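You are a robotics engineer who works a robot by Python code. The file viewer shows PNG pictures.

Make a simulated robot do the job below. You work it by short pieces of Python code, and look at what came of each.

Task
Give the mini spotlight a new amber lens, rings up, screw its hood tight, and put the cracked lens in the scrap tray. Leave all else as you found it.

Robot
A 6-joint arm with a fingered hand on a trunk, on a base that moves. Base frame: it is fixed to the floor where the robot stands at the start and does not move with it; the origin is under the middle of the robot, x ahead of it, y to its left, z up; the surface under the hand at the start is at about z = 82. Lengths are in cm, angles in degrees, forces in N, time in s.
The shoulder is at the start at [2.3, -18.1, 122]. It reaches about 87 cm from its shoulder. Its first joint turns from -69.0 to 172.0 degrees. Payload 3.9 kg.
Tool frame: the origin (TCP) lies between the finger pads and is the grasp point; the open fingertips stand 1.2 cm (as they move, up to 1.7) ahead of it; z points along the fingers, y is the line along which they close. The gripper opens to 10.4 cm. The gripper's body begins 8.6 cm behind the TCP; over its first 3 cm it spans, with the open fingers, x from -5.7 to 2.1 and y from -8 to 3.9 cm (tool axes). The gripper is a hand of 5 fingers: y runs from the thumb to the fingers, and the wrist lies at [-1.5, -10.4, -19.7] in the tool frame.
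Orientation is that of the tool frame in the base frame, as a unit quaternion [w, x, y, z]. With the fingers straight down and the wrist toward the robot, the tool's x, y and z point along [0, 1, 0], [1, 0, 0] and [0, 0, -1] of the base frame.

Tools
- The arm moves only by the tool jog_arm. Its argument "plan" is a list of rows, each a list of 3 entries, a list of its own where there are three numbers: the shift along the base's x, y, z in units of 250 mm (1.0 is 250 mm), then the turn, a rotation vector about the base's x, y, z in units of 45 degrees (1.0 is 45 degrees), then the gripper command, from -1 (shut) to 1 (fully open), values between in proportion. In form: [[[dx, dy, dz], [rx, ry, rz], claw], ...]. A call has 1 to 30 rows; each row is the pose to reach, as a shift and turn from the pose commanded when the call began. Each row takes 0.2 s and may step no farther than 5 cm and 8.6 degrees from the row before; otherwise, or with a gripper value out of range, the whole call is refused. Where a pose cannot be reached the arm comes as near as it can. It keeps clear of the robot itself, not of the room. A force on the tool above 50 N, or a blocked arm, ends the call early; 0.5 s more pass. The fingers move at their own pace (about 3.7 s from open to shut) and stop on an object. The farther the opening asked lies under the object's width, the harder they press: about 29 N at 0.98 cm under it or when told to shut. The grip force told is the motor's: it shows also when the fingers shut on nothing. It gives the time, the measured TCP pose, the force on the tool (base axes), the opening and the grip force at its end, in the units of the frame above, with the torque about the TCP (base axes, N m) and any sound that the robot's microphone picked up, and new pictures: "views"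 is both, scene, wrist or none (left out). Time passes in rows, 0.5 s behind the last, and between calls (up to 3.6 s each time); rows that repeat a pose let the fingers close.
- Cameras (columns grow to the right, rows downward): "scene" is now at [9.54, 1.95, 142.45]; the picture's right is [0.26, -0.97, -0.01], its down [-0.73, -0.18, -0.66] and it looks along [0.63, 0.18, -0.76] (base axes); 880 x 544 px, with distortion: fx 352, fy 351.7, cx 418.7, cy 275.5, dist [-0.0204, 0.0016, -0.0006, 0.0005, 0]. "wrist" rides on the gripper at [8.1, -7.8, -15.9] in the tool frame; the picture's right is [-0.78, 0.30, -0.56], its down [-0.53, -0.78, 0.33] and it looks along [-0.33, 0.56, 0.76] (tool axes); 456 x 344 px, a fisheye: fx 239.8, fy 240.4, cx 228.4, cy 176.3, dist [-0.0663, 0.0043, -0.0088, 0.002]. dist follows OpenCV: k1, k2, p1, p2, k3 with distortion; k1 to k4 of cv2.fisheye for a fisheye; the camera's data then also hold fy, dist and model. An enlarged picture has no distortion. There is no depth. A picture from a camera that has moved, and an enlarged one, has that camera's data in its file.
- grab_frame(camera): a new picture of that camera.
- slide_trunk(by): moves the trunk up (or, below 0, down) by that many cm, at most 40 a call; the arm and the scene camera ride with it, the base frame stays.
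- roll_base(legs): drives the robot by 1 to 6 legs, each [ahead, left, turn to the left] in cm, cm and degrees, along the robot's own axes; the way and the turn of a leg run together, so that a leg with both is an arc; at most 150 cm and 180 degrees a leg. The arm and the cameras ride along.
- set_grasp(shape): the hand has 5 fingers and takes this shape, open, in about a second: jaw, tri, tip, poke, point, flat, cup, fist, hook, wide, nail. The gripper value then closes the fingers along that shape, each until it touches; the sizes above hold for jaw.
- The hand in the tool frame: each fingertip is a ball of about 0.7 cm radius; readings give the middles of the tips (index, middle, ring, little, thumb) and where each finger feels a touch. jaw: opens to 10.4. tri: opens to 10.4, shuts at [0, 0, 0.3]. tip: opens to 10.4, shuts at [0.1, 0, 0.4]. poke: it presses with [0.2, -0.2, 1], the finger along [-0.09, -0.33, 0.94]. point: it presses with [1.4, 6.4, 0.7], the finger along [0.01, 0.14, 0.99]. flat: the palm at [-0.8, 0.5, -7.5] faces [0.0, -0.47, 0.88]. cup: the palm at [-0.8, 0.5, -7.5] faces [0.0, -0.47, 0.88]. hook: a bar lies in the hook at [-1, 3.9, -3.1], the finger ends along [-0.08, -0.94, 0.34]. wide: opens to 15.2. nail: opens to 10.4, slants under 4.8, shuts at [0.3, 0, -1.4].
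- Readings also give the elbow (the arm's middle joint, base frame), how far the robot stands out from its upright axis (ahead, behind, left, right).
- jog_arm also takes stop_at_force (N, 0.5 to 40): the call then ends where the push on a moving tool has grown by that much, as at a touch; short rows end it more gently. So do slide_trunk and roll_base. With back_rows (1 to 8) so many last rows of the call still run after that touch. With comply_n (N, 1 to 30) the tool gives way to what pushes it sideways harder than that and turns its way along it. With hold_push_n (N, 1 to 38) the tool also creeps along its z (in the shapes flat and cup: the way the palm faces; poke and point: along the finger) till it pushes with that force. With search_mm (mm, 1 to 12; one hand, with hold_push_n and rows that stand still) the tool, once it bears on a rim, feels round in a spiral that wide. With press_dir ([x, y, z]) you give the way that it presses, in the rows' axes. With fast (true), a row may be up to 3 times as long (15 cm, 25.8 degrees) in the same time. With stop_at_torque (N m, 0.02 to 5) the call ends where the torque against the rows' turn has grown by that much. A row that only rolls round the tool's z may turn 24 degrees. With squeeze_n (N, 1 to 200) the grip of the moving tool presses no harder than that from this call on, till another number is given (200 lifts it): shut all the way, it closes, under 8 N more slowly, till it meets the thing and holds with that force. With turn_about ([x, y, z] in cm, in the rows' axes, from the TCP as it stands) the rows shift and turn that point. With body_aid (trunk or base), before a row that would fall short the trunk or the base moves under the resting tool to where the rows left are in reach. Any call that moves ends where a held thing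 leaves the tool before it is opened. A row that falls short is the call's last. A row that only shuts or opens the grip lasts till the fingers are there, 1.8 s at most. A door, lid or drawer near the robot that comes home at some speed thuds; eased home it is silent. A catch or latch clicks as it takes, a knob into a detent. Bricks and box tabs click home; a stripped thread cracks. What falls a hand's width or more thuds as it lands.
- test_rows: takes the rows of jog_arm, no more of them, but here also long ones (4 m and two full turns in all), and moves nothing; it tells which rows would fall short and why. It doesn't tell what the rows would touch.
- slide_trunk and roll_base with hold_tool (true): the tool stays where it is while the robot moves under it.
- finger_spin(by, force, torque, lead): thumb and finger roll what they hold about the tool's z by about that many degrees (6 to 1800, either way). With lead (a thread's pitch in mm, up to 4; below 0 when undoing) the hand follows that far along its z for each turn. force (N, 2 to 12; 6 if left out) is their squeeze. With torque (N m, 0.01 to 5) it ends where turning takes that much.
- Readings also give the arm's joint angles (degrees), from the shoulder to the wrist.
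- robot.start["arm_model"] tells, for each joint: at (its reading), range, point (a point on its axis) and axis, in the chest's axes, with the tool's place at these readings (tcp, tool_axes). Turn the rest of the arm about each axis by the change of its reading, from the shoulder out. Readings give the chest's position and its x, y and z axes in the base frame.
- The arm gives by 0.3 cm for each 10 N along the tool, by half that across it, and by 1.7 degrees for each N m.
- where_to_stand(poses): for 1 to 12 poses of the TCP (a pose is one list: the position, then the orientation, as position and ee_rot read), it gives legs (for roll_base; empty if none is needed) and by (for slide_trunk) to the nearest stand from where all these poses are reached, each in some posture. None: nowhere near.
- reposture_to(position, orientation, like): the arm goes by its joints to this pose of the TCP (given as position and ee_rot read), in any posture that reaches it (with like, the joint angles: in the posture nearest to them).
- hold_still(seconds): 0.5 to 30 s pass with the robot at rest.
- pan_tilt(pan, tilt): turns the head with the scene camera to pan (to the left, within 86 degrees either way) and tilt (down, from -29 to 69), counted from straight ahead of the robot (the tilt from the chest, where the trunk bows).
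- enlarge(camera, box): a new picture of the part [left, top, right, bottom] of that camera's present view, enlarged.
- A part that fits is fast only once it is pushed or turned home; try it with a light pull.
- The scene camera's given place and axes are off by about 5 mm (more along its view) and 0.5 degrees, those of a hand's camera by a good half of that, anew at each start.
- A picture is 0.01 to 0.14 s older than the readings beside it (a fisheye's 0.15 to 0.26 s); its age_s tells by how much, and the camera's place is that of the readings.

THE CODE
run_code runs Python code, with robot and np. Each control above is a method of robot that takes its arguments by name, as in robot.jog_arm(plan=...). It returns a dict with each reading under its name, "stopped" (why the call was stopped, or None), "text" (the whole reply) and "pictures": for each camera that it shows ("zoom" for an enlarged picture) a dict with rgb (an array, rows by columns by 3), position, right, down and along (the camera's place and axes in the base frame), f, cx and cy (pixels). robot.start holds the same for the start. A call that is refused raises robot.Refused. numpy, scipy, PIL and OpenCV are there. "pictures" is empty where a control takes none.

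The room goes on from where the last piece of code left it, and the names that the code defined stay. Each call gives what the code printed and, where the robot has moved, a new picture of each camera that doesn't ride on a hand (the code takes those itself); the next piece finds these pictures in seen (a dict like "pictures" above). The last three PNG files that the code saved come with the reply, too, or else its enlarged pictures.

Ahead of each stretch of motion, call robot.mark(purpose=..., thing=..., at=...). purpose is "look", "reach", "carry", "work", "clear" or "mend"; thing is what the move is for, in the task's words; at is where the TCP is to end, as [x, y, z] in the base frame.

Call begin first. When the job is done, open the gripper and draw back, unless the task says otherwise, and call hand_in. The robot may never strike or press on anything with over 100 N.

Request:
begin()

```text
The code runs in /workdir/runs/start0.
clock: 0.0
position: [60.22, -10.33, 118.14]
ee_rot: [-0.001, 0.707, 0.707, 0.0]
ft_force: [-0.8, -0.7, 0.7]
ft_torque: [0.01, 0.0, 0.02]
finger_gap: 10.37
grasp_force: 0.0
shape: jaw
fingertips: [[0.67, 5.77, 0.33], [-1.12, 5.95, 0.42], [-2.79, 5.86, 0.01], [-4.29, 5.79, -1.87], [-0.01, -5.9, 0.22]]
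joint angles: [70.2, -18.7, 0.0, 83.8, -17.7, -114.5, 2.2]
elbow: [32.59, -7.49, 112.67]
trunk travel left (down, up): [-32.5, 13.2]
robot x, y, heading: [0.06, 0.12, 0.1]
stands out: [67.8, 28.4, 28.4, 28.4]
chest position: [-1.44, -0.22, 122.11]
chest axes: [[0.9988, 0.0001, -0.0497], [0.0, 1.0, 0.0012], [0.0497, -0.0012, 0.9988]]
head pan, tilt: [14.8, 46.3]
at 0 s; pictures: scene
```

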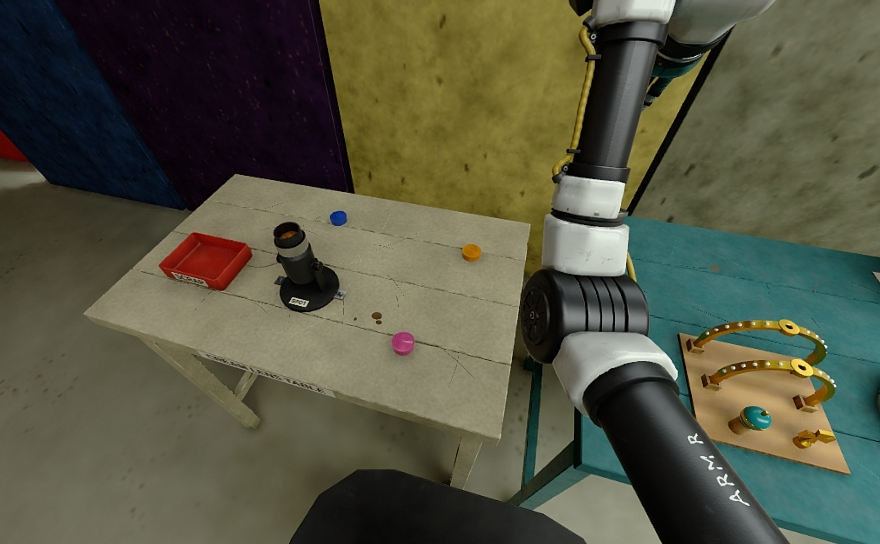

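```python
import json
print({k:(v if k not in('pictures','text') else '...') for k,v in robot.start.items()})
from PIL import Image
def zoom(box,name,cam='scene'):
    r=robot.enlarge(camera=cam,box=box)
    p=r['pictures']['zoom']
    Image.fromarray(p['rgb']).save(name+'.png')
    return p
z1=zoom([255,205,365,320],'a')
z2=zoom([440,228,500,278],'b')
z3=zoom([140,210,290,310],'c')
for z in (z1,z2,z3): print({k:v for k,v in z.items() if k!='rgb'},z['rgb'].shape)
```

```text
{'stopped': None, 'text': '...', 'clock': 0.0, 'position': [60.22, -10.33, 118.14], 'ee_rot': [-0.001, 0.707, 0.707, 0.0], 'ft_force': [-0.8, -0.7, 0.7], 'ft_torque': [0.01, 0.0, 0.02], 'finger_gap': 10.37, 'grasp_force': 0.0, 'shape': 'jaw', 'fingertips': [[0.67, 5.77, 0.33], [-1.12, 5.95, 0.42], [-2.79, 5.86, 0.01], [-4.29, 5.79, -1.87], [-0.01, -5.9, 0.22]], 'joint angles': [70.2, -18.7, 0.0, 83.8, -17.7, -114.5, 2.2], 'elbow': [32.59, -7.49, 112.67], 'trunk travel left (down, up)': [-32.5, 13.2], 'robot x, y, heading': [0.06, 0.12, 0.1], 'stands out': [67.8, 28.4, 28.4, 28.4], 'chest position': [-1.44, -0.22, 122.11], 'chest axes': [[0.9988, 0.0001, -0.0497], [0.0, 1.0, 0.0012], [0.0497, -0.0012, 0.9988]], 'head pan, tilt': [14.8, 46.3], 'pictures': '...', 'arm_model': {'at': [70.18, -18.66, 0.0, 83.76, -17.66, -114.46, 2.19], 'range': [[-66.0, 170.0], [-23.0, 147.0], [0.0, 0.0], [2.0, 144.0], [-164.0, 164.0], [-115.0, 115.0], [-172.0, 172.0]], 'point': [[3.74, -11.02, 0.11], [3.74, -17.99, 0.12], [12.6, -14.81, -3.05], [34.27, -7.41, -7.65], [41.0, -6.11, -0.17], [50.08, -11.54, 18.56], [53.61, -11.55, 14.34]], 'axis': [[-0.0001, -1.0, 0.0012], [-0.3371, -0.0011, -0.9415], [0.0, 0.0, 0.0], [0.3012, -0.9476, -0.1067], [0.4321, 0.0358, 0.9011], [0.0292, -0.9992, 0.0257], [0.6416, -0.001, -0.7671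]], 'slides': [False, False, False, False, False, False, False], 'tcp': [61.52, -10.07, -0.61], 'tool_axes': [[0.0001, 1.0, -0.0013], [0.9987, 0.0, 0.0508], [0.0508, -0.0013, -0.9987]]}}
{'position': array([  9.54,   1.95, 142.45]), 'right': array([ 0.2555, -0.9667, -0.0138]), 'down': array([-0.7325, -0.1842, -0.6554]), 'along': array([ 0.631 ,  0.1776, -0.7552]), 'f': 1649.4, 'cx': 951.6, 'cy': 332.1, 'age_s': 0.032} (542, 880, 3)
{'position': array([  9.54,   1.95, 142.45]), 'right': array([ 0.2555, -0.9667, -0.0138]), 'down': array([-0.7325, -0.1842, -0.6554]), 'along': array([ 0.631 ,  0.1776, -0.7552]), 'f': 3807.5, 'cx': -115.4, 'cy': 514.5, 'age_s': 0.032} (542, 880, 3)
{'position': array([  9.54,   1.95, 142.45]), 'right': array([ 0.2555, -0.9667, -0.0138]), 'down': array([-0.7325, -0.1842, -0.6554]), 'along': array([ 0.631 ,  0.1776, -0.7552]), 'f': 1879.2, 'cx': 1539.1, 'cy': 354.1, 'age_s': 0.032} (542, 880, 3)
at 0 s; pictures: a.png, b.png, c.png
```

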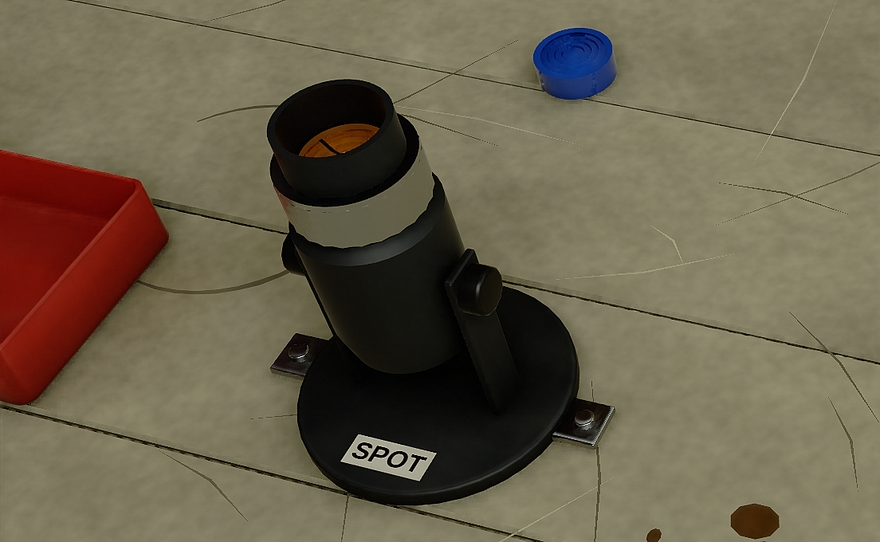

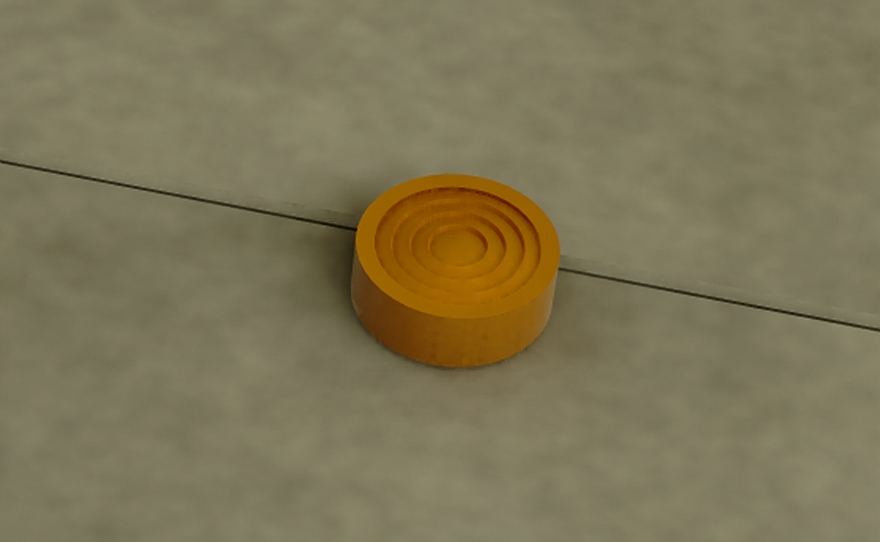

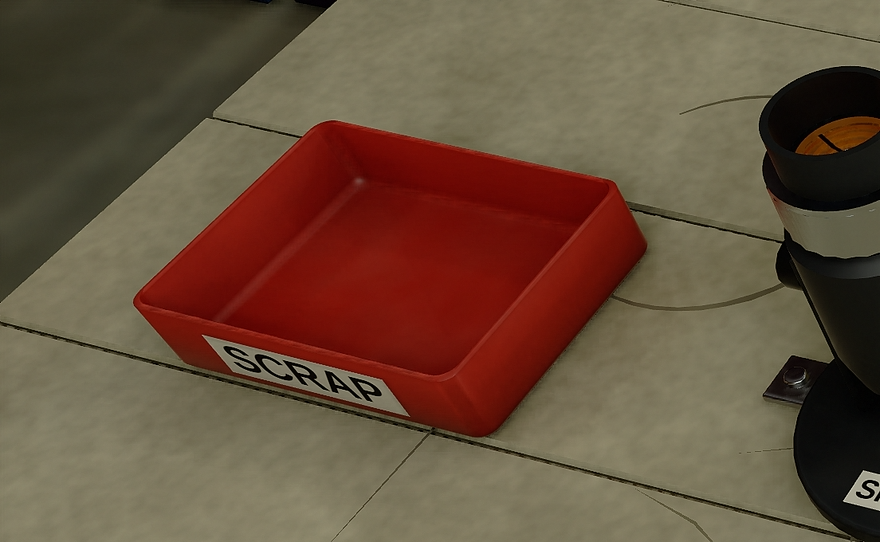

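```python
z4=zoom([262,214,322,270],'a')
z5=zoom([375,322,435,366],'b')
r=robot.grab_frame(camera='wrist'); w0=r['pictures']['wrist']; Image.fromarray(w0['rgb']).resize((912,688)).save('c.png')
for z in (z4,z5,w0): print({k:v for k,v in z.items() if k!='rgb'},z['rgb'].shape)
```

```text
{'position': array([  9.54,   1.95, 142.45]), 'right': array([ 0.2555, -0.9667, -0.0138]), 'down': array([-0.7325, -0.1842, -0.6554]), 'along': array([ 0.631 ,  0.1776, -0.7552]), 'f': 3388.4, 'cx': 1664.3, 'cy': 594.9, 'age_s': 0.032} (542, 880, 3)
{'position': array([  9.54,   1.95, 142.45]), 'right': array([ 0.2555, -0.9667, -0.0138]), 'down': array([-0.7325, -0.1842, -0.6554]), 'along': array([ 0.631 ,  0.1776, -0.7552]), 'f': 4310.7, 'cx': 608.2, 'cy': -569.9, 'age_s': 0.032} (542, 880, 3)
{'position': array([ 52.43,  -2.16, 134.13]), 'right': array([ 0.2968, -0.7761,  0.5564]), 'down': array([-0.7763, -0.5354, -0.3328]), 'along': array([ 0.5562, -0.3332, -0.7613]), 'f': 239.8, 'cx': 228.4, 'cy': 176.3, 'fy': 240.4, 'dist': array([-0.0663,  0.0043, -0.0088,  0.002 ]), 'model': 'fisheye', 'age_s': 0.217} (344, 456, 3)
at 0 s; pictures: a.png, b.png, c.png
```

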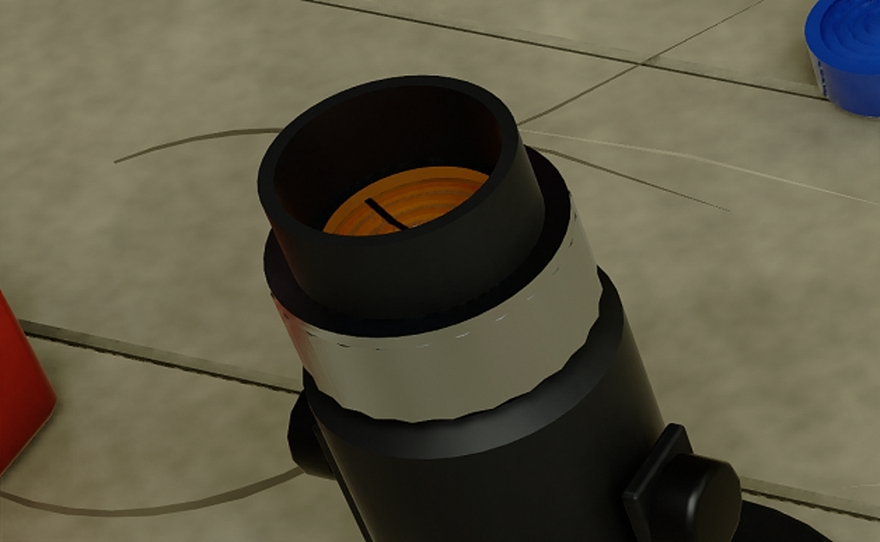

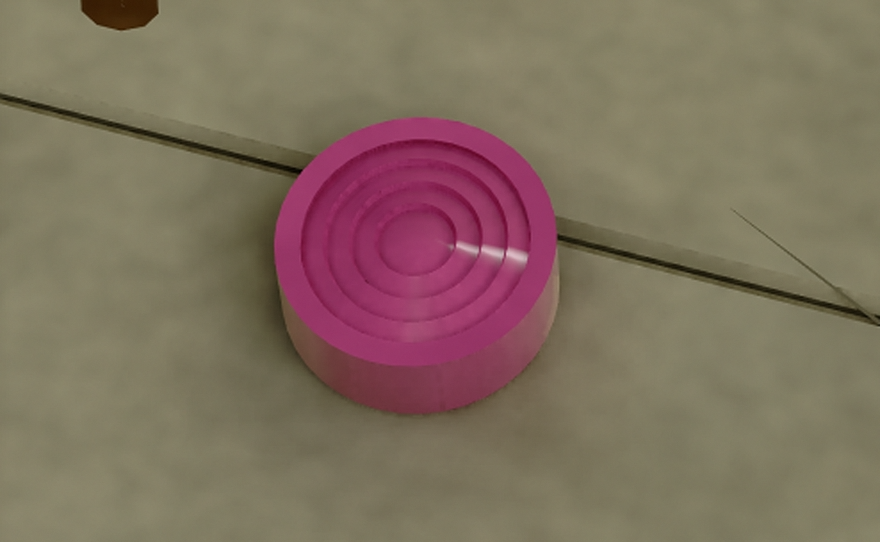

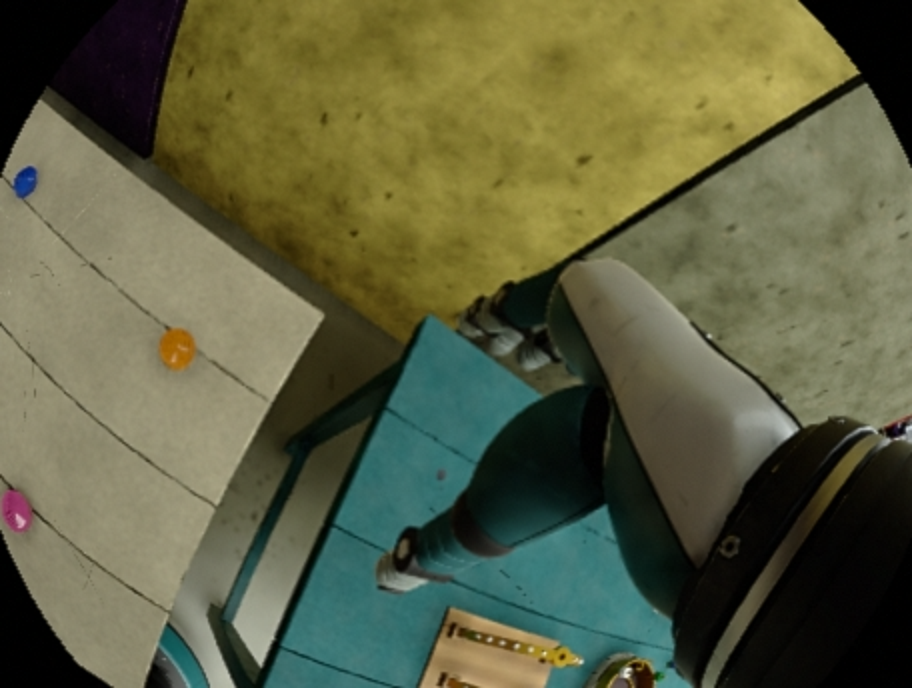

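```python
import cv2
from scipy.spatial.transform import Rotation as Rot
from scipy.optimize import least_squares
s0=robot.start['pictures']['scene']
print({k:v for k,v in s0.items() if k!='rgb'})
def camR(p): return np.array([p['right'],p['down'],p['along']],float).T
def Kmat(p): return np.array([[p['f'],0,p['cx']],[0,p.get('fy',p['f']),p['cy']],[0,0,1]],float)
def ray(p,u,v):
    K=Kmat(p); pt=np.array([[[u,v]]],float)
    if p.get('model')=='fisheye': x,y=cv2.fisheye.undistortPoints(pt,K,np.array(p['dist'],float))[0,0]
    elif p.get('dist') is not None: x,y=cv2.undistortPoints(pt,K,np.array(p['dist'],float))[0,0]
    else: x,y=(u-p['cx'])/K[0,0],(v-p['cy'])/K[1,1]
    d=camR(p)@np.array([x,y,1]); return np.array(p['position'],float),d/np.linalg.norm(d)
def proj(p,P):
    P=np.atleast_2d(np.array(P,float)); c=(P-p['position'])@camR(p); K=Kmat(p)
    if p.get('model')=='fisheye': return cv2.fisheye.projectPoints(c[None].copy(),np.zeros(3),np.zeros(3),K,np.array(p['dist'],float))[0].reshape(-1,2)
    d=p.get('dist'); 
    return cv2.projectPoints(c.copy(),np.zeros(3),np.zeros(3),K,None if d is None else np.array(d,float))[0].reshape(-1,2)
def onz(p,u,v,z):
    o,d=ray(p,u,v); return o+d*(z-o[2])/d[2]
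def tri(*rs):
    A=np.zeros((3,3));b=np.zeros(3)
    for o,d in rs:
        M=np.eye(3)-np.outer(d,d);A+=M;b+=M@o
    X=np.linalg.solve(A,b)
    return X,[float(np.linalg.norm(np.cross(X-o,d))) for o,d in rs]
print('amber',tri(ray(z2,456,270),ray(w0,177.5/2,349/2)))
print('pink',tri(ray(z5,417,266),ray(w0,17/2,510/2)))
print('blue',tri(ray(z1,575,63),ray(w0,26/2,182/2)))
print('corner',tri(ray(s0,530,224),ray(w0,324/2,315/2)))
print('teal corner',tri(ray(s0,630,215),ray(w0,430/2,315/2)))
Image.fromarray(s0['rgb']).resize((1760,1088),Image.LANCZOS).save('a.png')
```

```text
{'position': array([  9.54,   1.95, 142.45]), 'right': array([ 0.2555, -0.9667, -0.0138]), 'down': array([-0.7325, -0.1842, -0.6554]), 'along': array([ 0.631 ,  0.1776, -0.7552]), 'f': 352.0, 'cx': 418.7, 'cy': 275.5, 'fy': 351.7, 'dist': array([-0.0204,  0.0016, -0.0006,  0.0005,  0.    ]), 'model': 'radial', 'age_s': 0.032}
amber (array([68.25917892,  6.07273906, 84.02150449]), [0.5112196466081227, 0.5112196466081169])
pink (array([41.65804247, 14.69514801, 83.37525398]), [0.36428972754273714, 0.3642897275427405])
blue (array([72.09248732, 40.76903637, 84.31430909]), [0.187108880513939, 0.18710888051393948])
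corner (array([82.80414236, -6.56846436, 83.17858107]), [0.5616463558144194, 0.5616463558144168])
teal corner (array([ 83.66355584, -21.77340651,  91.27763276]), [6.223995717395818, 6.223995717395811])
at 0 s; pictures: a.png
```

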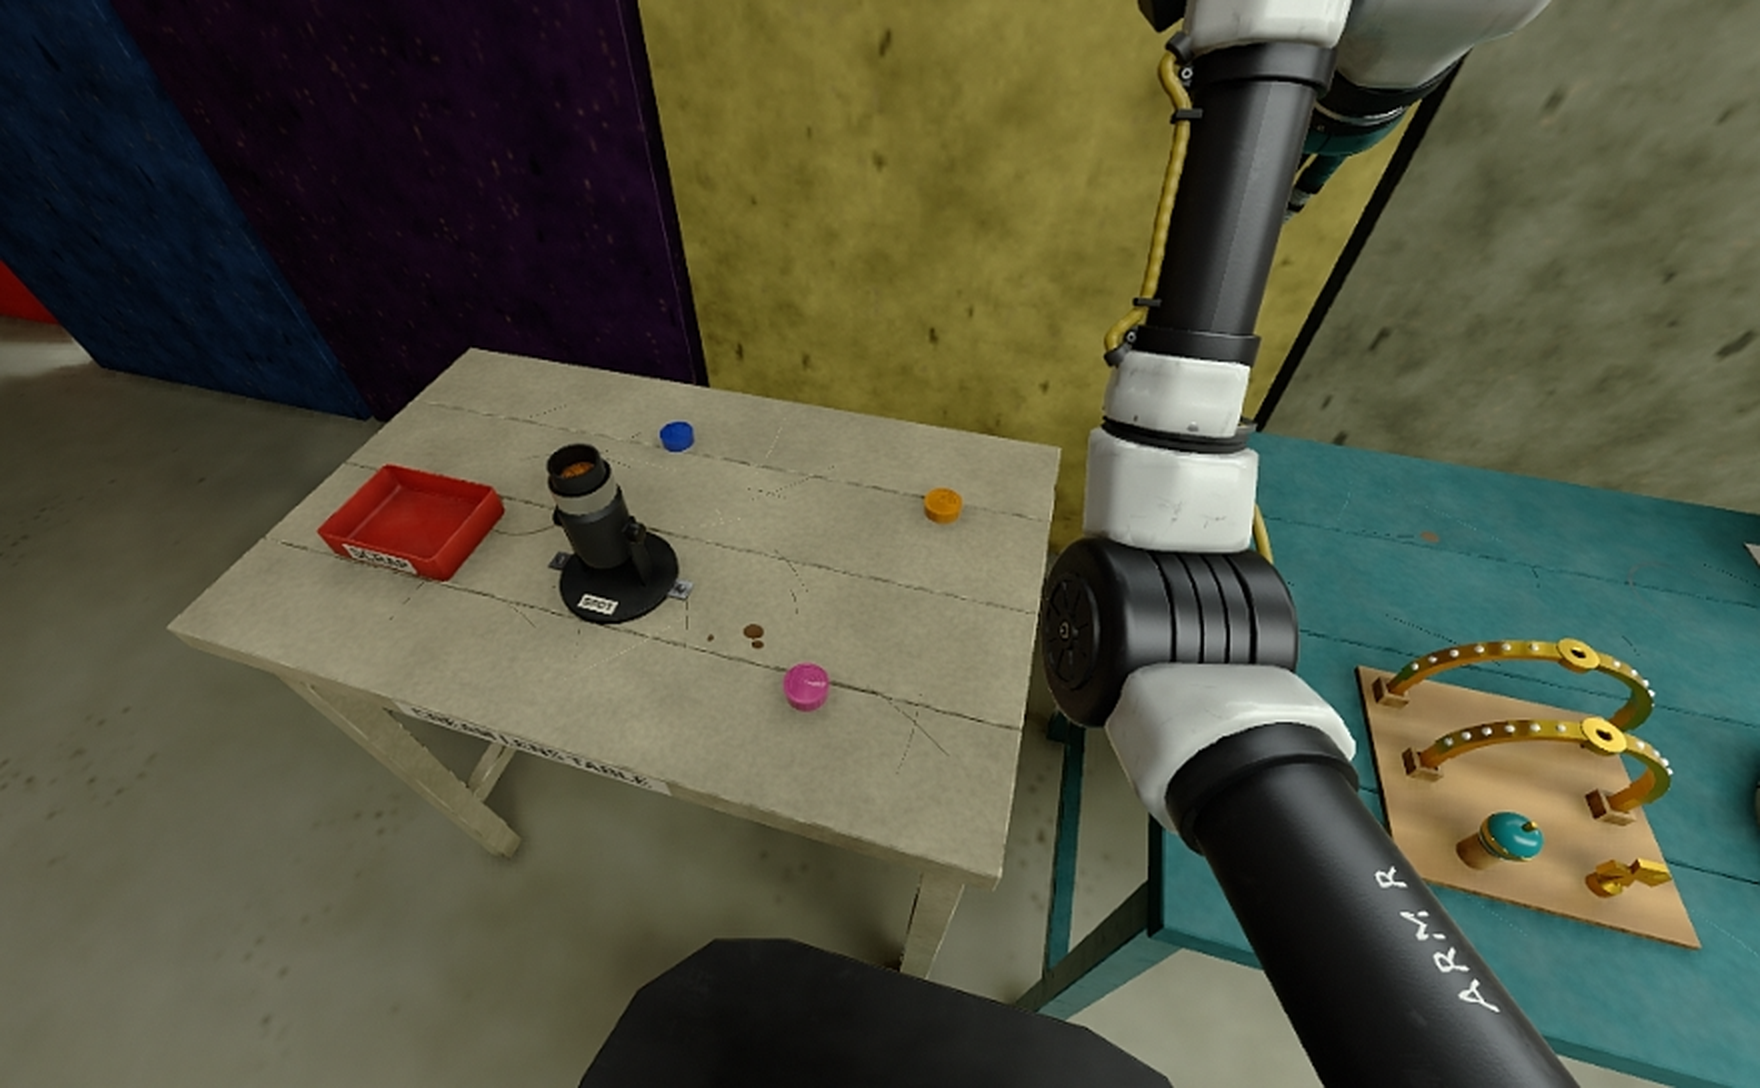

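```python
ZT=82.3
for n,uv in dict(c_fl=(84,315),c_fr=(500,440),c_br=(530,224),c_bl=(236,174)).items(): print(n,onz(s0,*uv,ZT).round(1))
def circ_on_z(p,pts,z):
    P=np.array([onz(p,u,v,z)[:2] for u,v in pts])
    f=lambda x: np.linalg.norm(P-x[:2],axis=1)-x[2]
    r=least_squares(f,[*P.mean(0),2]); return r.x.round(2), np.abs(r.fun).max().round(3)
amb_top=[(357,240),(455,174),(560,250),(460,318),(385,196),(530,199),(385,293),(535,297)]
amb_bot=[(352,300),(380,347),(455,367),(520,352),(552,313)]
print('amber bot',circ_on_z(z2,amb_bot,ZT))
for h in (1.2,1.4,1.6,1.8): print(h,circ_on_z(z2,amb_top,ZT+h))
base_bot=[(330,484),(405,504),(470,497),(540,457),(575,400)]
print('base',circ_on_z(z1,base_bot,ZT))
hood_top=[(258,183),(275,135),(330,95),(420,75),(490,90),(520,135),(500,180),(440,220),(360,237),(285,222)]
for h in (12,13,14,15,16,17,18): print(h,circ_on_z(z4,hood_top,ZT+h))
for uv in [(487,436),(647,248),(190,365)]: print('tray',onz(z3,*uv,ZT).round(1))
for h in (3,3.5,4):
  print([onz(z3,*uv,ZT+h).round(1) for uv in [(445,380),(617,182),(327,120),(133,302)]])
zl=zoom([185,335,350,410],'a')
```

```text
c_fl [31.5 82.5 82.3]
c_fr [29.  -5.6 82.3]
c_br [83.8 -7.3 82.3]
c_bl [86.1 81.4 82.3]
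amber bot (array([69.  ,  5.68,  2.21]), np.float64(0.074))
1.2 (array([69.35,  5.67,  2.2 ]), np.float64(0.061))
1.4 (array([69.15,  5.66,  2.19]), np.float64(0.06))
1.6 (array([68.94,  5.65,  2.18]), np.float64(0.06))
1.8 (array([68.74,  5.63,  2.18]), np.float64(0.06))
base (array([50.29, 38.47,  6.49]), np.float64(0.116))
12 (array([55.18, 42.9 ,  2.67]), np.float64(0.084))
13 (array([54.23, 42.05,  2.61]), np.float64(0.083))
14 (array([53.29, 41.2 ,  2.55]), np.float64(0.081))
15 (array([52.34, 40.35,  2.5 ]), np.float64(0.079))
16 (array([51.39, 39.5 ,  2.44]), np.float64(0.077))
17 (array([50.44, 38.65,  2.39]), np.float64(0.076))
18 (array([49.49, 37.8 ,  2.33]), np.float64(0.074))
tray [44.9 57.  82.3]
tray [56.1 56.6 82.3]
tray [45.1 71.9 82.3]
[array([45.2, 57.7, 85.3]), array([57.1, 57.5, 85.3]), array([57.5, 72.8, 85.3]), array([45.7, 73.2, 85.3])]
[array([44.9, 57.2, 85.8]), array([56.7, 57. , 85.8]), array([57.1, 72.2, 85.8]), array([45.4, 72.6, 85.8])]
[array([44.6, 56.7, 86.3]), array([56.3, 56.5, 86.3]), array([56.6, 71.6, 86.3]), array([45.1, 72. , 86.3])]
at 0 s; pictures: a.png
```

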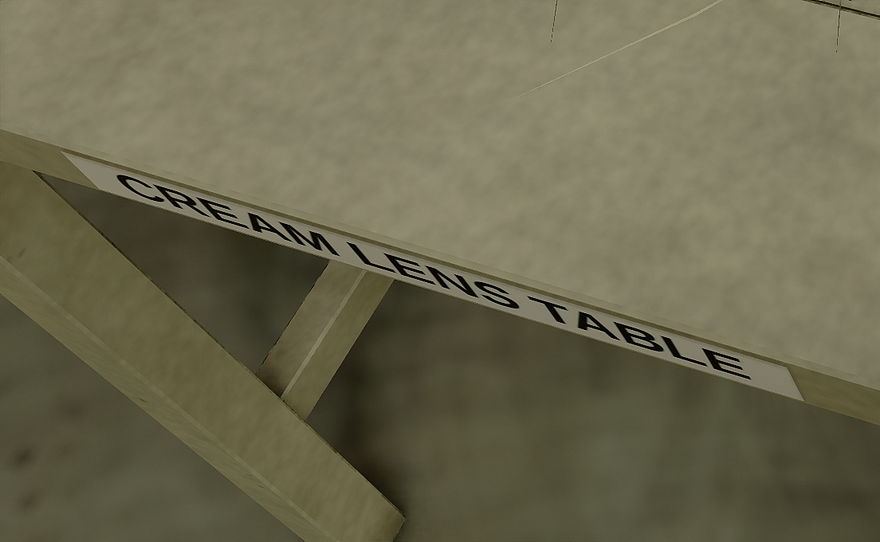

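```python
AM=robot.start['arm_model']
q0=np.array(AM['at']); RG=np.array(AM['range']); PT=np.array(AM['point']); AX=np.array(AM['axis'])
T0=np.array(AM['tcp']); R0=np.array(AM['tool_axes']).T
IDX=[0,1,3,4,5,6]
def fk(q,full=False):
    R=np.eye(3); t=np.zeros(3); pts=[]
    for i in IDX:
        a=AX[i]/np.linalg.norm(AX[i]); Ri=Rot.from_rotvec(a*np.radians(q[i]-q0[i])).as_matrix()
        pts.append(R@PT[i]+t)
        t=t+R@(PT[i]-Ri@PT[i]); R=R@Ri
    return (R@T0+t,R@R0,pts) if full else (R@T0+t,R@R0)
CH0=np.array(robot.start['chest position']); CR0=np.array(robot.start['chest axes']).T
RD=np.array([[0,1,0],[1,0,0],[0,0,-1.]]).T
def Rz(a): return Rot.from_euler('z',a,degrees=True).as_matrix()
def chest(bx,by,bh=0,dz=0):
    return Rz(bh)@CH0+[bx,by,dz], Rz(bh)@CR0
def ik(P,R,ch,qi=None):
    cp,cr=ch; Pc=cr.T@(np.array(P)-cp); Rc=cr.T@R
    qi=q0.copy() if qi is None else np.array(qi,float)
    def f(x):
        q=np.zeros(7); q[IDX]=x; p,r=fk(q)
        return np.r_[p-Pc, 30*Rot.from_matrix(r@Rc.T).as_rotvec()]
    x0=np.clip(qi[IDX],RG[IDX,0]+.01,RG[IDX,1]-.01)
    r=least_squares(f,x0,bounds=(RG[IDX,0],RG[IDX,1]),max_nfev=60)
    q=np.zeros(7); q[IDX]=r.x
    return q,np.linalg.norm(r.fun)
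p,r=fk(q0); print(CR0@p+CH0)
print('leg',onz(s0,250,428,0),onz(s0,260,420,0))
np.set_printoptions(suppress=True,linewidth=160,precision=2)
for by in (35,45,55,65):
    ch=chest(0,by)
    for nm,P in dict(spot=(50.3,38.5,96.5),amber=(69,5.7,83.5),tray=(51,63,85)).items():
        ok=[]
        for yaw in range(-120,181,15):
            q,e=ik(P,Rz(yaw)@RD,ch)
            if e<0.05: ok.append(yaw)
        print(by,nm,ok)
```

```text
[ 59.975859 -10.283116 118.431104]
leg [35.19499099 79.6465475   0.        ] [39.00119491 77.45233789  0.        ]
35 spot []
35 amber [-60, -45, -30, -15, 0, 15, 30]
35 tray []
45 spot [45]
45 amber [-45, -30, -15, 0]
45 tray []
55 spot [-15, 0, 15, 30, 45]
55 amber []
55 tray []
65 spot [-75, -60, -45, -30, -15, 0, 15, 30, 45, 60, 75]
65 amber []
65 tray [60, 75, 90]
at 0 s; pictures: none, as the robot has not moved
```

```python
def quat(R):
    x,y,z,w=Rot.from_matrix(R).as_quat(); return [float(w),float(x),float(y),float(z)]
def Rq(q): return Rot.from_quat([q[1],q[2],q[3],q[0]]).as_matrix()
for z in (25,30,40,60,80,100,120): print(z,[onz(s0,*uv,z).round(1) for uv in [(290,543),(320,492),(357,469),(395,469),(543,513),(585,543)]])
poses=[[50.3,38.5,96.5]+quat(RD),[50.3,38.5,106]+quat(RD),[69,5.7,83.5]+quat(Rz(-20)@RD),[51,63,85]+quat(Rz(20)@RD)]
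r=robot.where_to_stand(poses=poses); print(r['text'])
import time
t=time.time()
for bx,by,bh,dz in [(0,45,30,0),(0,45,30,-8),(0,45,40,-8),(0,50,30,-8),(0,55,25,-8),(0,40,40,-8),(0,40,40,0),(0,30,45,-8),(0,30,45,0)]:
    ch=chest(bx,by,bh,dz); print(bx,by,bh,dz)
    for nm,P in dict(spot=(50.3,38.5,96.5),spothi=(50.3,38.5,106),amber=(69,5.7,83.5),tray=(51,63,85)).items():
        ok=[]
        for yaw in range(-150,181,15):
            q,e=ik(P,Rz(yaw)@RD,ch)
            if e<0.05: ok.append(yaw)
        print('   ',nm,ok)
print(time.time()-t)
```

```text
25 [array([ 6.7, 38.8, 25. ]), array([20. , 36.1, 25. ]), array([28.4, 27.9, 25. ]), array([31.4, 16.8, 25. ]), array([ 31.1, -26.6,  25. ]), array([ 26.8, -37.7,  25. ])]
30 [array([ 6.8, 37.3, 30. ]), array([19.5, 34.7, 30. ]), array([27.6, 26.8, 30. ]), array([30.4, 16.2, 30. ]), array([ 30.1, -25.4,  30. ]), array([ 26.1, -36. ,  30. ])]
40 [array([ 7.1, 34.1, 40. ]), array([18.6, 31.7, 40. ]), array([26. , 24.6, 40. ]), array([28.6, 14.9, 40. ]), array([ 28.3, -22.9,  40. ]), array([ 24.6, -32.7,  40. ])]
60 [array([ 7.6, 27.8, 60. ]), array([16.9, 25.9, 60. ]), array([22.8, 20.1, 60. ]), array([24.9, 12.4, 60. ]), array([ 24.6, -18.1,  60. ]), array([ 21.7, -25.9,  60. ])]
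80 [array([ 8. , 21.6, 80. ]), array([15.1, 20.1, 80. ]), array([19.6, 15.7, 80. ]), array([21.1,  9.8, 80. ]), array([ 21. , -13.2,  80. ]), array([ 18.7, -19.2,  80. ])]
100 [array([  8.5,  15.3, 100. ]), array([ 13.3,  14.3, 100. ]), array([ 16.4,  11.3, 100. ]), array([ 17.4,   7.3, 100. ]), array([ 17.3,  -8.4, 100. ]), array([ 15.8, -12.4, 100. ])]
120 [array([  9.,   9., 120.]), array([ 11.5,   8.5, 120. ]), array([ 13.2,   6.9, 120. ]), array([ 13.7,   4.8, 120. ]), array([ 13.7,  -3.5, 120. ]), array([ 12.8,  -5.6, 120. ])]
legs: [[0.0, 22.5, 0.0], [0.0, 0.0, 60.0]]
by: 10.0
0 45 30 0
    spot [0, 15, 30, 75, 90, 105, 120]
    spothi [30, 90, 105, 120]
    amber [-105, -90, -75, -60, -45, -30, -15, 0, 15, 30, 45]
    tray [45, 60, 75, 90, 105, 120]
0 45 30 -8
    spot [30, 90, 105, 120]
    spothi [45, 60, 75, 90, 105]
    amber [-105, -90, -75, -60, -45, -30, 30, 45]
    tray [45, 60, 75, 90, 105]
0 45 40 -8
    spot [135, 150]
    spothi [135]
    amber [-120, -105, -90, 60]
    tray [-45, -30, -15, 0, 15, 30, 45, 60, 75, 90, 105]
0 50 30 -8
    spot [105, 120]
    spothi [90, 105]
    amber [-105, -90, -75, -60, -45, 15, 30]
    tray [30, 45, 60, 75, 90]
0 55 25 -8
    spot [105, 120]
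    spothi [0, 90, 105]
    amber [-90, -75, -60, -45, -30, -15, 0, 15]
    tray [30, 45, 60, 75, 90]
0 40 40 -8
    spot [120, 135]
    spothi [105, 120]
    amber [-120, -105, -90, -75, 75]
    tray [15, 30, 45, 60, 75, 90, 105]
0 40 40 0
    spot [15, 120, 135]
    spothi [120, 135]
    amber [-120, -105, -90, -75, -60, 45, 60]
    tray [-60, -45, 0, 15, 30, 45, 60, 75, 90, 105, 120, 135]
0 30 45 -8
    spot [45, 60, 75, 90, 105, 120]
    spothi [60, 75, 90, 105]
    amber [-75, 90, 105]
    tray [-75, -60, -45, 15, 30, 45, 60, 75, 90, 105, 120, 135, 150, 165]
0 30 45 0
    spot [-15, 0, 15, 30, 45, 60, 75, 90, 105, 120, 135]
    spothi [45, 60, 75, 90, 105, 120]
    amber [-120, -105, -90, -75, -60, 75, 90]
    tray [-60, -45, -30, -15, 0, 15, 30, 45, 60, 75, 90, 105, 120, 135, 150]
14.824994325637817
at 0 s; pictures: scene
```

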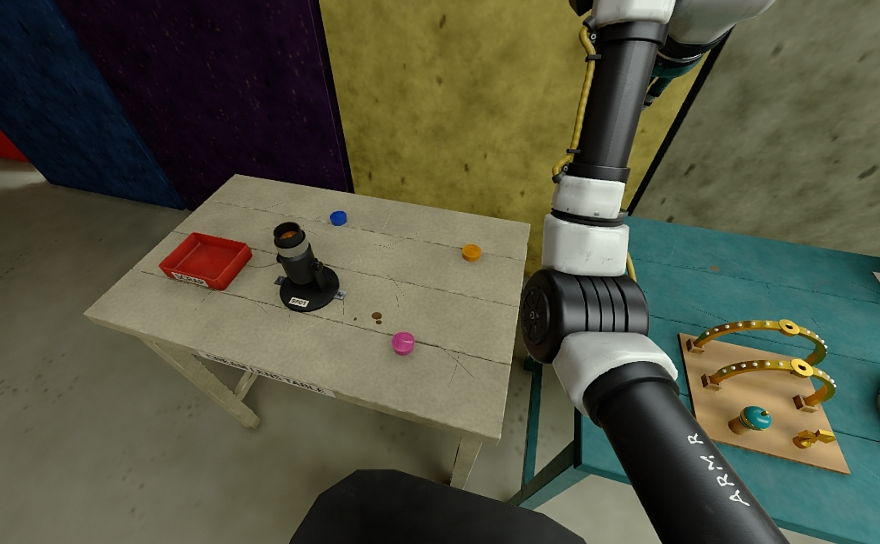

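```python
def margin(q): return min(np.min(q[IDX]-RG[IDX,0]),np.min(RG[IDX,1]-q[IDX]))
t=time.time()
qs=np.array([40,10,0,60,0,-80,0.])
for bx,by,bh,dz in [(0,45,30,10),(0,40,35,10),(0,35,40,10),(0,30,45,10),(0,22,60,10),(0,55,25,10),(0,50,30,10),(0,45,35,10),(-3,45,35,10),(-3,40,40,10)]:
    ch=chest(bx,by,bh,dz); print(bx,by,bh,dz)
    for nm,P in dict(spot=(50.3,38.5,96.5),spothi=(50.3,38.5,106),amber=(69,5.7,83.5),tray=(51,63,85),rest=(60,22,84)).items():
        ok=[]
        for yaw in range(-120,181,15):
            q,e=ik(P,Rz(yaw)@RD,ch,qs)
            if e<0.05 and margin(q)>2: ok.append(yaw)
        print('   ',nm,ok)
print(time.time()-t)
```

```text
0 45 30 10
    spot [-60, -45, -30, -15, 0, 15, 30, 45, 60, 75, 90, 105, 120]
    spothi [15, 30, 75, 90, 105, 120]
    amber [-75, -60, -45, -30, -15, 0, 15]
    tray [30, 45, 60, 75, 90, 105, 120, 135, 150]
    rest [-120, -105, -90, -75, -60, -45, -30, -15, 0, 15, 30, 45, 60, 75, 90, 105, 120]
0 40 35 10
    spot [-45, -30, -15, 0, 15, 30, 45, 60, 75, 90, 105, 120, 135]
    spothi [15, 30, 45, 75, 90, 105, 120]
    amber [-90, -75, -60, -45, -30, -15, 0, 15, 30, 45]
    tray [30, 45, 60, 75, 90, 105, 120, 135]
    rest [-105, -90, -75, -60, -45, -30, -15, 0, 15, 30, 45, 60, 75, 90, 105, 120, 135]
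0 35 40 10
    spot [-45, -30, -15, 0, 15, 30, 45, 60, 75, 90, 105, 120, 135]
    spothi [30, 45, 60, 75, 90, 105, 120, 135]
    amber [-90, -75, -60, -45, -30, -15, 0, 15, 30, 45, 60]
    tray [15, 30, 45, 60, 75, 90, 105, 120, 135]
    rest [-90, -75, -60, -45, -30, -15, 0, 15, 30, 45, 60, 75, 90, 105, 120, 135, 150]
0 30 45 10
    spot [-45, -30, -15, 0, 15, 30, 45, 60, 75, 90, 105, 120, 135]
    spothi [0, 15, 30, 45, 60, 75, 90, 105, 120, 135]
    amber [-105, -90, -75, -60, -45, -30, -15, 0, 15, 30, 45, 60, 75]
    tray [-30, -15, 0, 15, 30, 45, 60, 75, 90, 105, 120]
    rest [-90, -75, -60, -45, -30, -15, 0, 15, 30, 45, 60, 75, 90, 105, 120, 135, 150]
0 22 60 10
    spot [-15, 0, 15, 30, 45, 60, 75, 90, 105, 120, 135, 150]
    spothi [30, 120, 135, 150]
    amber [-120, -105, -90, -75, -60, -45, -30, 75, 90]
    tray [-30, -15, 0, 15, 30, 45, 60, 75, 90, 105, 120]
    rest [-60, -45, -30, -15, 0, 15, 30, 90, 105, 120, 135, 150, 165]
0 55 25 10
    spot [-60, -45, -30, -15, 0, 15, 75, 90, 105, 120]
    spothi [-15, 105, 120]
    amber []
    tray [-120, -105, -90, 0, 15, 30, 45, 60, 75, 90, 105, 120, 135]
    rest [-120, -105, -90, -75, -60, -45, -30, -15, 0, 15, 30, 45, 60, 75]
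0 50 30 10
    spot [-45, -30, -15, 0, 15, 30, 90, 105, 120, 135]
    spothi [0, 105, 120]
    amber [-60, -45, -30, -15, 0]
    tray [-120, -105, -90, -75, 15, 30, 45, 60, 75, 90, 105, 120, 135, 150, 165, 180]
    rest [-120, -105, -90, -75, -60, -45, -30, -15, 0, 15, 30, 45, 60, 75, 90, 105]
0 45 35 10
    spot [-45, -30, -15, 0, 15, 30, 90, 105, 120, 135]
    spothi [105, 120, 135]
    amber [-75, -60, -45, -30, -15, 0, 15, 30]
    tray [-90, -75, -60, 0, 15, 30, 45, 60, 75, 90, 105, 120, 135, 150, 165]
    rest [-105, -90, -75, -60, -45, -30, -15, 0, 15, 30, 45, 60, 75, 90, 105, 120]
-3 45 35 10
    spot [-45, -30, -15, 0, 15, 30, 45, 60, 75, 90, 105, 120, 135]
    spothi [0, 15, 105, 120]
    amber [-60, -45, -30, -15, 0]
    tray [-75, -60, -45, -30, -15, 0, 15, 30, 45, 60, 75, 90, 105, 120, 135]
    rest [-120, -105, -90, -75, -60, -45, -30, -15, 0, 15, 30, 45, 60, 75, 90, 105]
-3 40 40 10
    spot [-45, -30, -15, 0, 15, 30, 45, 60, 75, 90, 105, 120, 135]
    spothi [15, 105, 120, 135]
    amber [-75, -60, -45, -30, -15, 0, 15, 30]
    tray [-60, -45, -30, -15, 0, 15, 30, 45, 60, 75, 90, 105, 120, 135]
    rest [-120, -105, -90, -75, -60, -45, -30, -15, 0, 15, 30, 45, 60, 75, 90, 105, 120]
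16.009657859802246
at 0 s; pictures: none, as the robot has not moved
```

```python
zw=zoom([50,250,170,344],'a','wrist')
zs=zoom([400,400,600,544],'b')
for z in (0,15,25,35): print(z,[onz(w0,u/2,v/2,z).round(1) for u,v in [(168,627),(190,652),(203,682)]])
for z in (75,60,40): print('leg',z,onz(s0,460,438,z).round(1),onz(s0,483,442,z).round(1),onz(s0,450,484,z).round(1),onz(s0,466,488,z).round(1))
```

```text
0 [array([ 22.3, -11. ,   0. ]), array([ 18.2, -19.1,   0. ]), array([ 10.5, -25.2,   0. ])]
15 [array([ 25.7, -10. ,  15. ]), array([ 22.1, -17.2,  15. ]), array([ 15.2, -22.7,  15. ])]
25 [array([28. , -9.3, 25. ]), array([ 24.6, -15.9,  25. ]), array([ 18.3, -20.9,  25. ])]
35 [array([30.2, -8.7, 35. ]), array([ 27.2, -14.6,  35. ]), array([ 21.4, -19.2,  35. ])]
leg 75 [29.9  0.6 75. ] [30.3 -3.6 75. ] [22.2  0.8 75. ] [22.3 -1.9 75. ]
leg 60 [34.5  0.3 60. ] [34.9 -4.8 60. ] [25.1  0.6 60. ] [25.2 -2.7 60. ]
leg 40 [40.5 -0.2 40. ] [41.1 -6.4 40. ] [28.8  0.3 40. ] [28.9 -3.8 40. ]
at 0 s; pictures: a.png, b.png
```

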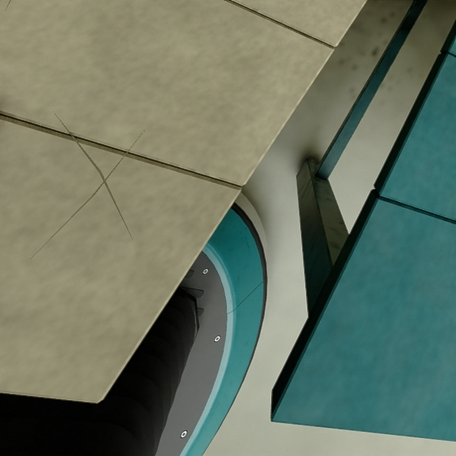

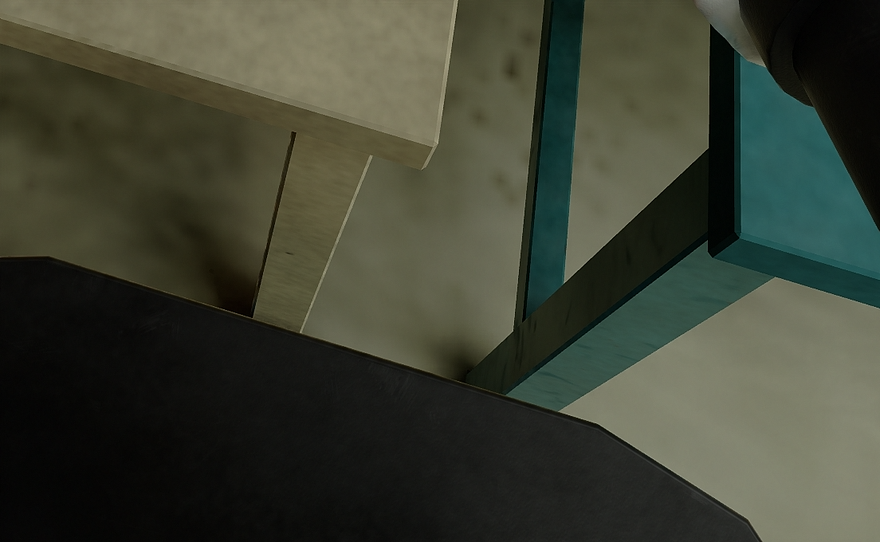

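```python
def show(r,keys=('stopped','clock','position','ee_rot','ft_force','ft_torque','finger_gap','grasp_force')):
    global last
    last=r
    print(r['text'])
robot.mark(purpose='reach',thing='hood of the mini spotlight',at=[50.3,38.5,96.5])
show(robot.slide_trunk(by=12))
show(robot.roll_base(legs=[[0,31,0],[0,0,45]]))
show(robot.pan_tilt(pan=-40,tilt=50))
```

```text
clock: 2.1
position: [60.26, -10.41, 130.0]
ee_rot: [-0.001, 0.707, 0.707, 0.0]
ft_force: [1.7, -0.2, -0.1]
ft_torque: [0.0, 0.0, 0.01]
finger_gap: 10.37
grasp_force: 0.0
shape: jaw
fingertips: [[0.67, 5.77, 0.33], [-1.12, 5.95, 0.42], [-2.79, 5.86, 0.01], [-4.29, 5.79, -1.87], [-0.01, -5.9, 0.22]]
joint angles: [68.2, -17.9, 0.0, 80.7, -16.5, -112.3, 3.1]
elbow: [31.34, -7.97, 125.31]
trunk travel left (down, up): [-44.5, 1.2]
robot x, y, heading: [0.06, 0.12, 0.1]
stands out: [67.8, 28.4, 28.4, 28.4]
chest position: [-2.69, -0.37, 134.17]
chest axes: [[1.0, 0.0, -0.0026], [0.0, 1.0, 0.0012], [0.0026, -0.0012, 1.0]]
head pan, tilt: [14.8, 46.3]
clock: 6.3
position: [49.97, 66.21, 130.23]
ee_rot: [0.0, 0.383, 0.924, 0.0]
ft_force: [-1.0, -0.3, 0.4]
ft_torque: [0.01, 0.0, -0.02]
finger_gap: 10.37
grasp_force: 0.1
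shape: jaw
fingertips: [[0.67, 5.77, 0.33], [-1.12, 5.95, 0.42], [-2.79, 5.86, 0.01], [-4.29, 5.79, -1.87], [-0.01, -5.9, 0.22]]
joint angles: [68.3, -17.9, 0.0, 80.7, -16.5, -112.4, 3.1]
elbow: [28.04, 47.43, 125.09]
trunk travel left (down, up): [-44.4, 1.3]
robot x, y, heading: [-0.12, 30.97, 44.6]
stands out: [67.8, 31.5, 28.8, 28.4]
chest position: [-1.95, 28.96, 134.05]
chest axes: [[0.7079, 0.7064, -0.0028], [-0.7064, 0.7079, 0.0009], [0.0026, 0.0014, 1.0]]
head pan, tilt: [14.8, 46.3]
clock: 7.9
position: [49.98, 66.19, 130.23]
ee_rot: [-0.001, 0.383, 0.924, 0.0]
ft_force: [-0.1, 0.1, 0.4]
ft_torque: [-0.02, 0.02, -0.02]
finger_gap: 10.37
grasp_force: 0.1
shape: jaw
fingertips: [[0.67, 5.77, 0.33], [-1.12, 5.95, 0.42], [-2.79, 5.86, 0.01], [-4.29, 5.79, -1.87], [-0.01, -5.9, 0.22]]
joint angles: [68.3, -17.9, 0.0, 80.7, -16.4, -112.4, 3.1]
elbow: [28.04, 47.43, 125.09]
trunk travel left (down, up): [-44.4, 1.3]
robot x, y, heading: [-0.12, 30.97, 44.6]
stands out: [67.8, 31.5, 28.8, 28.4]
chest position: [-1.93, 28.91, 134.05]
chest axes: [[0.7079, 0.7063, -0.0026], [-0.7063, 0.7079, 0.0013], [0.0027, 0.0009, 1.0]]
head pan, tilt: [-40.0, 50.0]
at 8 s; pictures: scene
```

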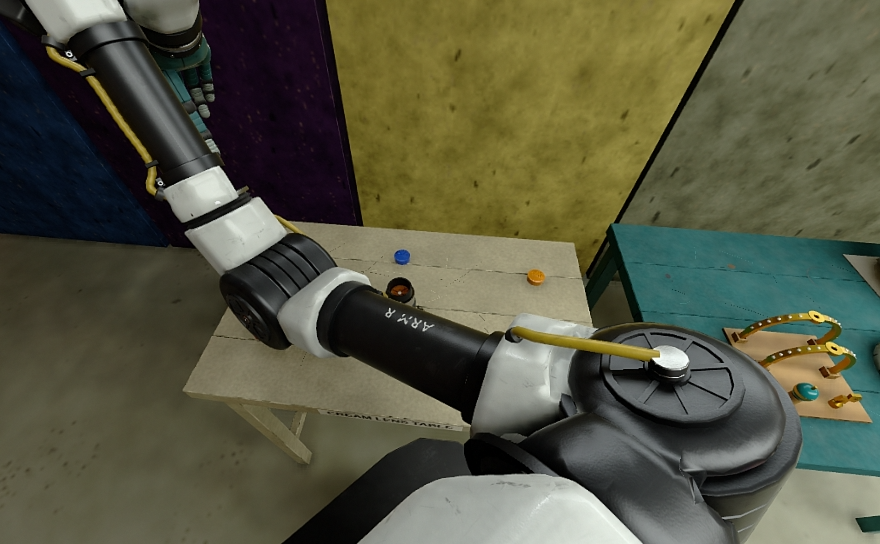

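```python
s1=seen['scene']
z6=zoom([372,265,432,310],'a')
z7=zoom([506,255,566,299],'b')
z8=zoom([372,235,432,279],'c')
print({k:v for k,v in z6.items() if k!='rgb'})
```

```text
{'position': array([  7.55,  31.07, 154.47]), 'right': array([ 0.09, -1.  ,  0.  ]), 'down': array([-0.76, -0.07, -0.64]), 'along': array([ 0.64,  0.05, -0.77]), 'f': 4235.6, 'cx': 641.1, 'cy': 125.9, 'age_s': 0.036}
at 8 s; pictures: a.png, b.png, c.png
```

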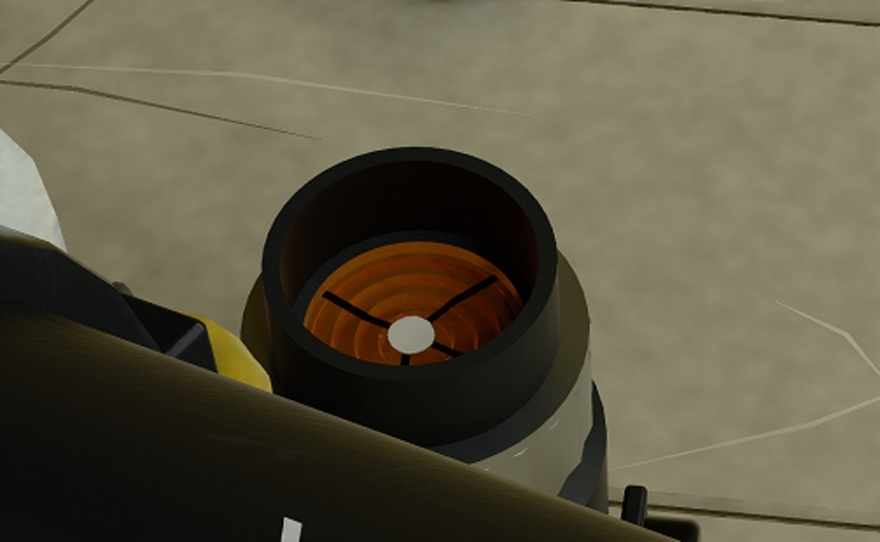

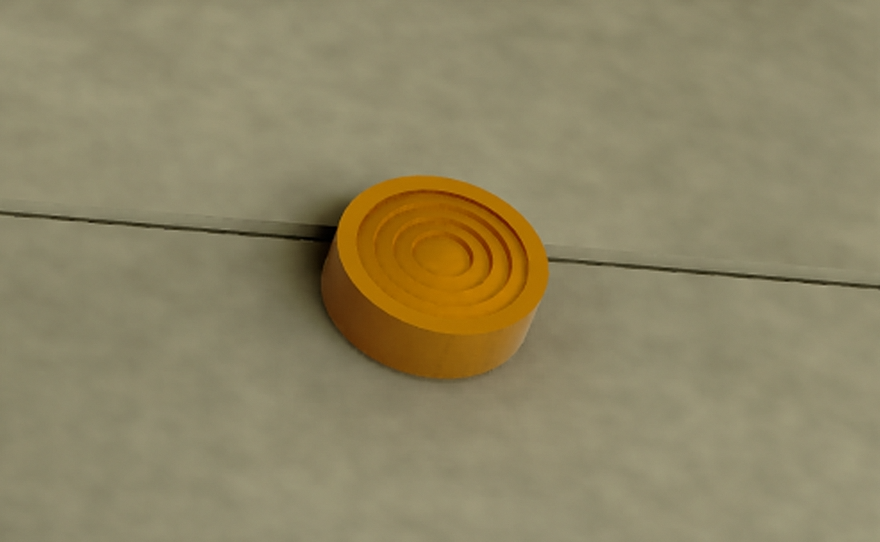

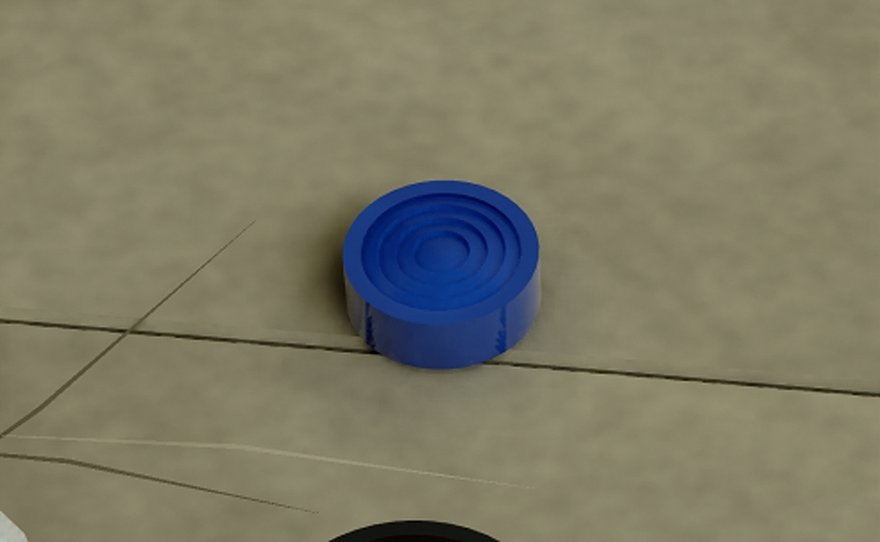

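```python
def circ_multi(obs,x0):
    def f(x):
        return np.concatenate([[np.linalg.norm(onz(p,u,v,x[2])[:2]-x[:2])-x[3] for u,v in pts] for p,pts in obs])
    r=least_squares(f,x0); return r.x.round(2),np.abs(r.fun).max().round(3)
hood_top2=[(262,265),(415,147),(558,258),(405,380),(305,182),(520,182),(302,345),(515,343)]
print('hood',circ_multi([(z4,hood_top),(z6,hood_top2)],[50,38,99,2.4]))
amb_top2=[(337,240),(425,176),(549,272),(460,334),(365,192),(505,206),(375,301),(525,316)]
print('amber',circ_multi([(z2,amb_top),(z7,amb_top2)],[69,6,84,2.2]))
print('blue',tri(ray(z1,573,54),ray(z8,441,252)))
print('corner br',tri(ray(s0,530,224),ray(s1,574,242)))
print('corner fl',tri(ray(s0,84,315),ray(s1,183,391)))
def overlay(p,circles,name,scale=1):
    im=p['rgb'].copy()
    im=(255*(im/255.)**0.6).astype(np.uint8)
    if scale!=1: im=cv2.resize(im,None,fx=scale,fy=scale,interpolation=cv2.INTER_CUBIC)
    for (x,y,z,r) in circles:
        a=np.linspace(0,2*np.pi,60); P=np.c_[x+r*np.cos(a),y+r*np.sin(a),z+0*a]
        for u,v in (proj(p,P)+.5)*scale-.5: cv2.circle(im,(int(round(u)),int(round(v))),1,(0,255,0),-1)
    Image.fromarray(im).save(name+'.png')
def ring_fit(p,pts,c,z0,r0):
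    f=lambda x:[np.linalg.norm(onz(p,u,v,x[0])[:2]-c)-x[1] for u,v in pts]
    r=least_squares(f,[z0,r0]); return r.x.round(2),np.abs(r.fun).max().round(3)
H,_=circ_multi([(z4,hood_top),(z6,hood_top2)],[50,38,99,2.4])
c=circ_on_z(z4,hood_top,H[2])[0][:2]; print(c)
print('collar top',ring_fit(z4,[(264,260),(285,310),(365,337),(450,325),(530,275),(570,205),(550,160)],c,97,2.8))
print('collar bot',ring_fit(z4,[(315,385),(350,411),(415,423),(490,408),(560,368),(600,310)],c,95,2.8))
print('barrel top',ring_fit(z4,[(330,445),(400,459),(480,449),(560,410),(615,350),(623,305)],c,94,3.2))
c2=circ_on_z(z6,hood_top2,H[2])[0][:2]; print(c2)
print('lens top', ring_fit(z6,[(388,335),(411,316),(434,334),(411,353)],c2,97,.4))
print('lip', ring_fit(z6,[(304,325),(335,272),(415,241),(490,263),(523,305)],c2,97,2))
```

```text
hood (array([50.17, 38.5 , 99.49,  2.41]), np.float64(0.181))
amber (array([68.43,  5.62, 84.39,  2.16]), np.float64(0.077))
blue (array([73.04, 41.25, 83.89]), [0.019496250164589928, 0.019496250164613413])
corner br (array([83.  , -7.19, 83.17]), [0.1651681507975948, 0.16516815079757183])
corner fl (array([31.91, 83.95, 81.18]), [0.040732772818359915, 0.04073277281834368])
[50.26 38.49]
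collar top (array([97.55,  2.93]), np.float64(0.123))
collar bot (array([95.24,  2.98]), np.float64(0.042))
barrel top (array([94.59,  3.31]), np.float64(0.211))
[50.07 38.52]
lens top (array([97.48,  0.39]), np.float64(0.074))
lip (array([97.62,  1.87]), np.float64(0.021))
at 8 s; pictures: none, as the robot has not moved
```

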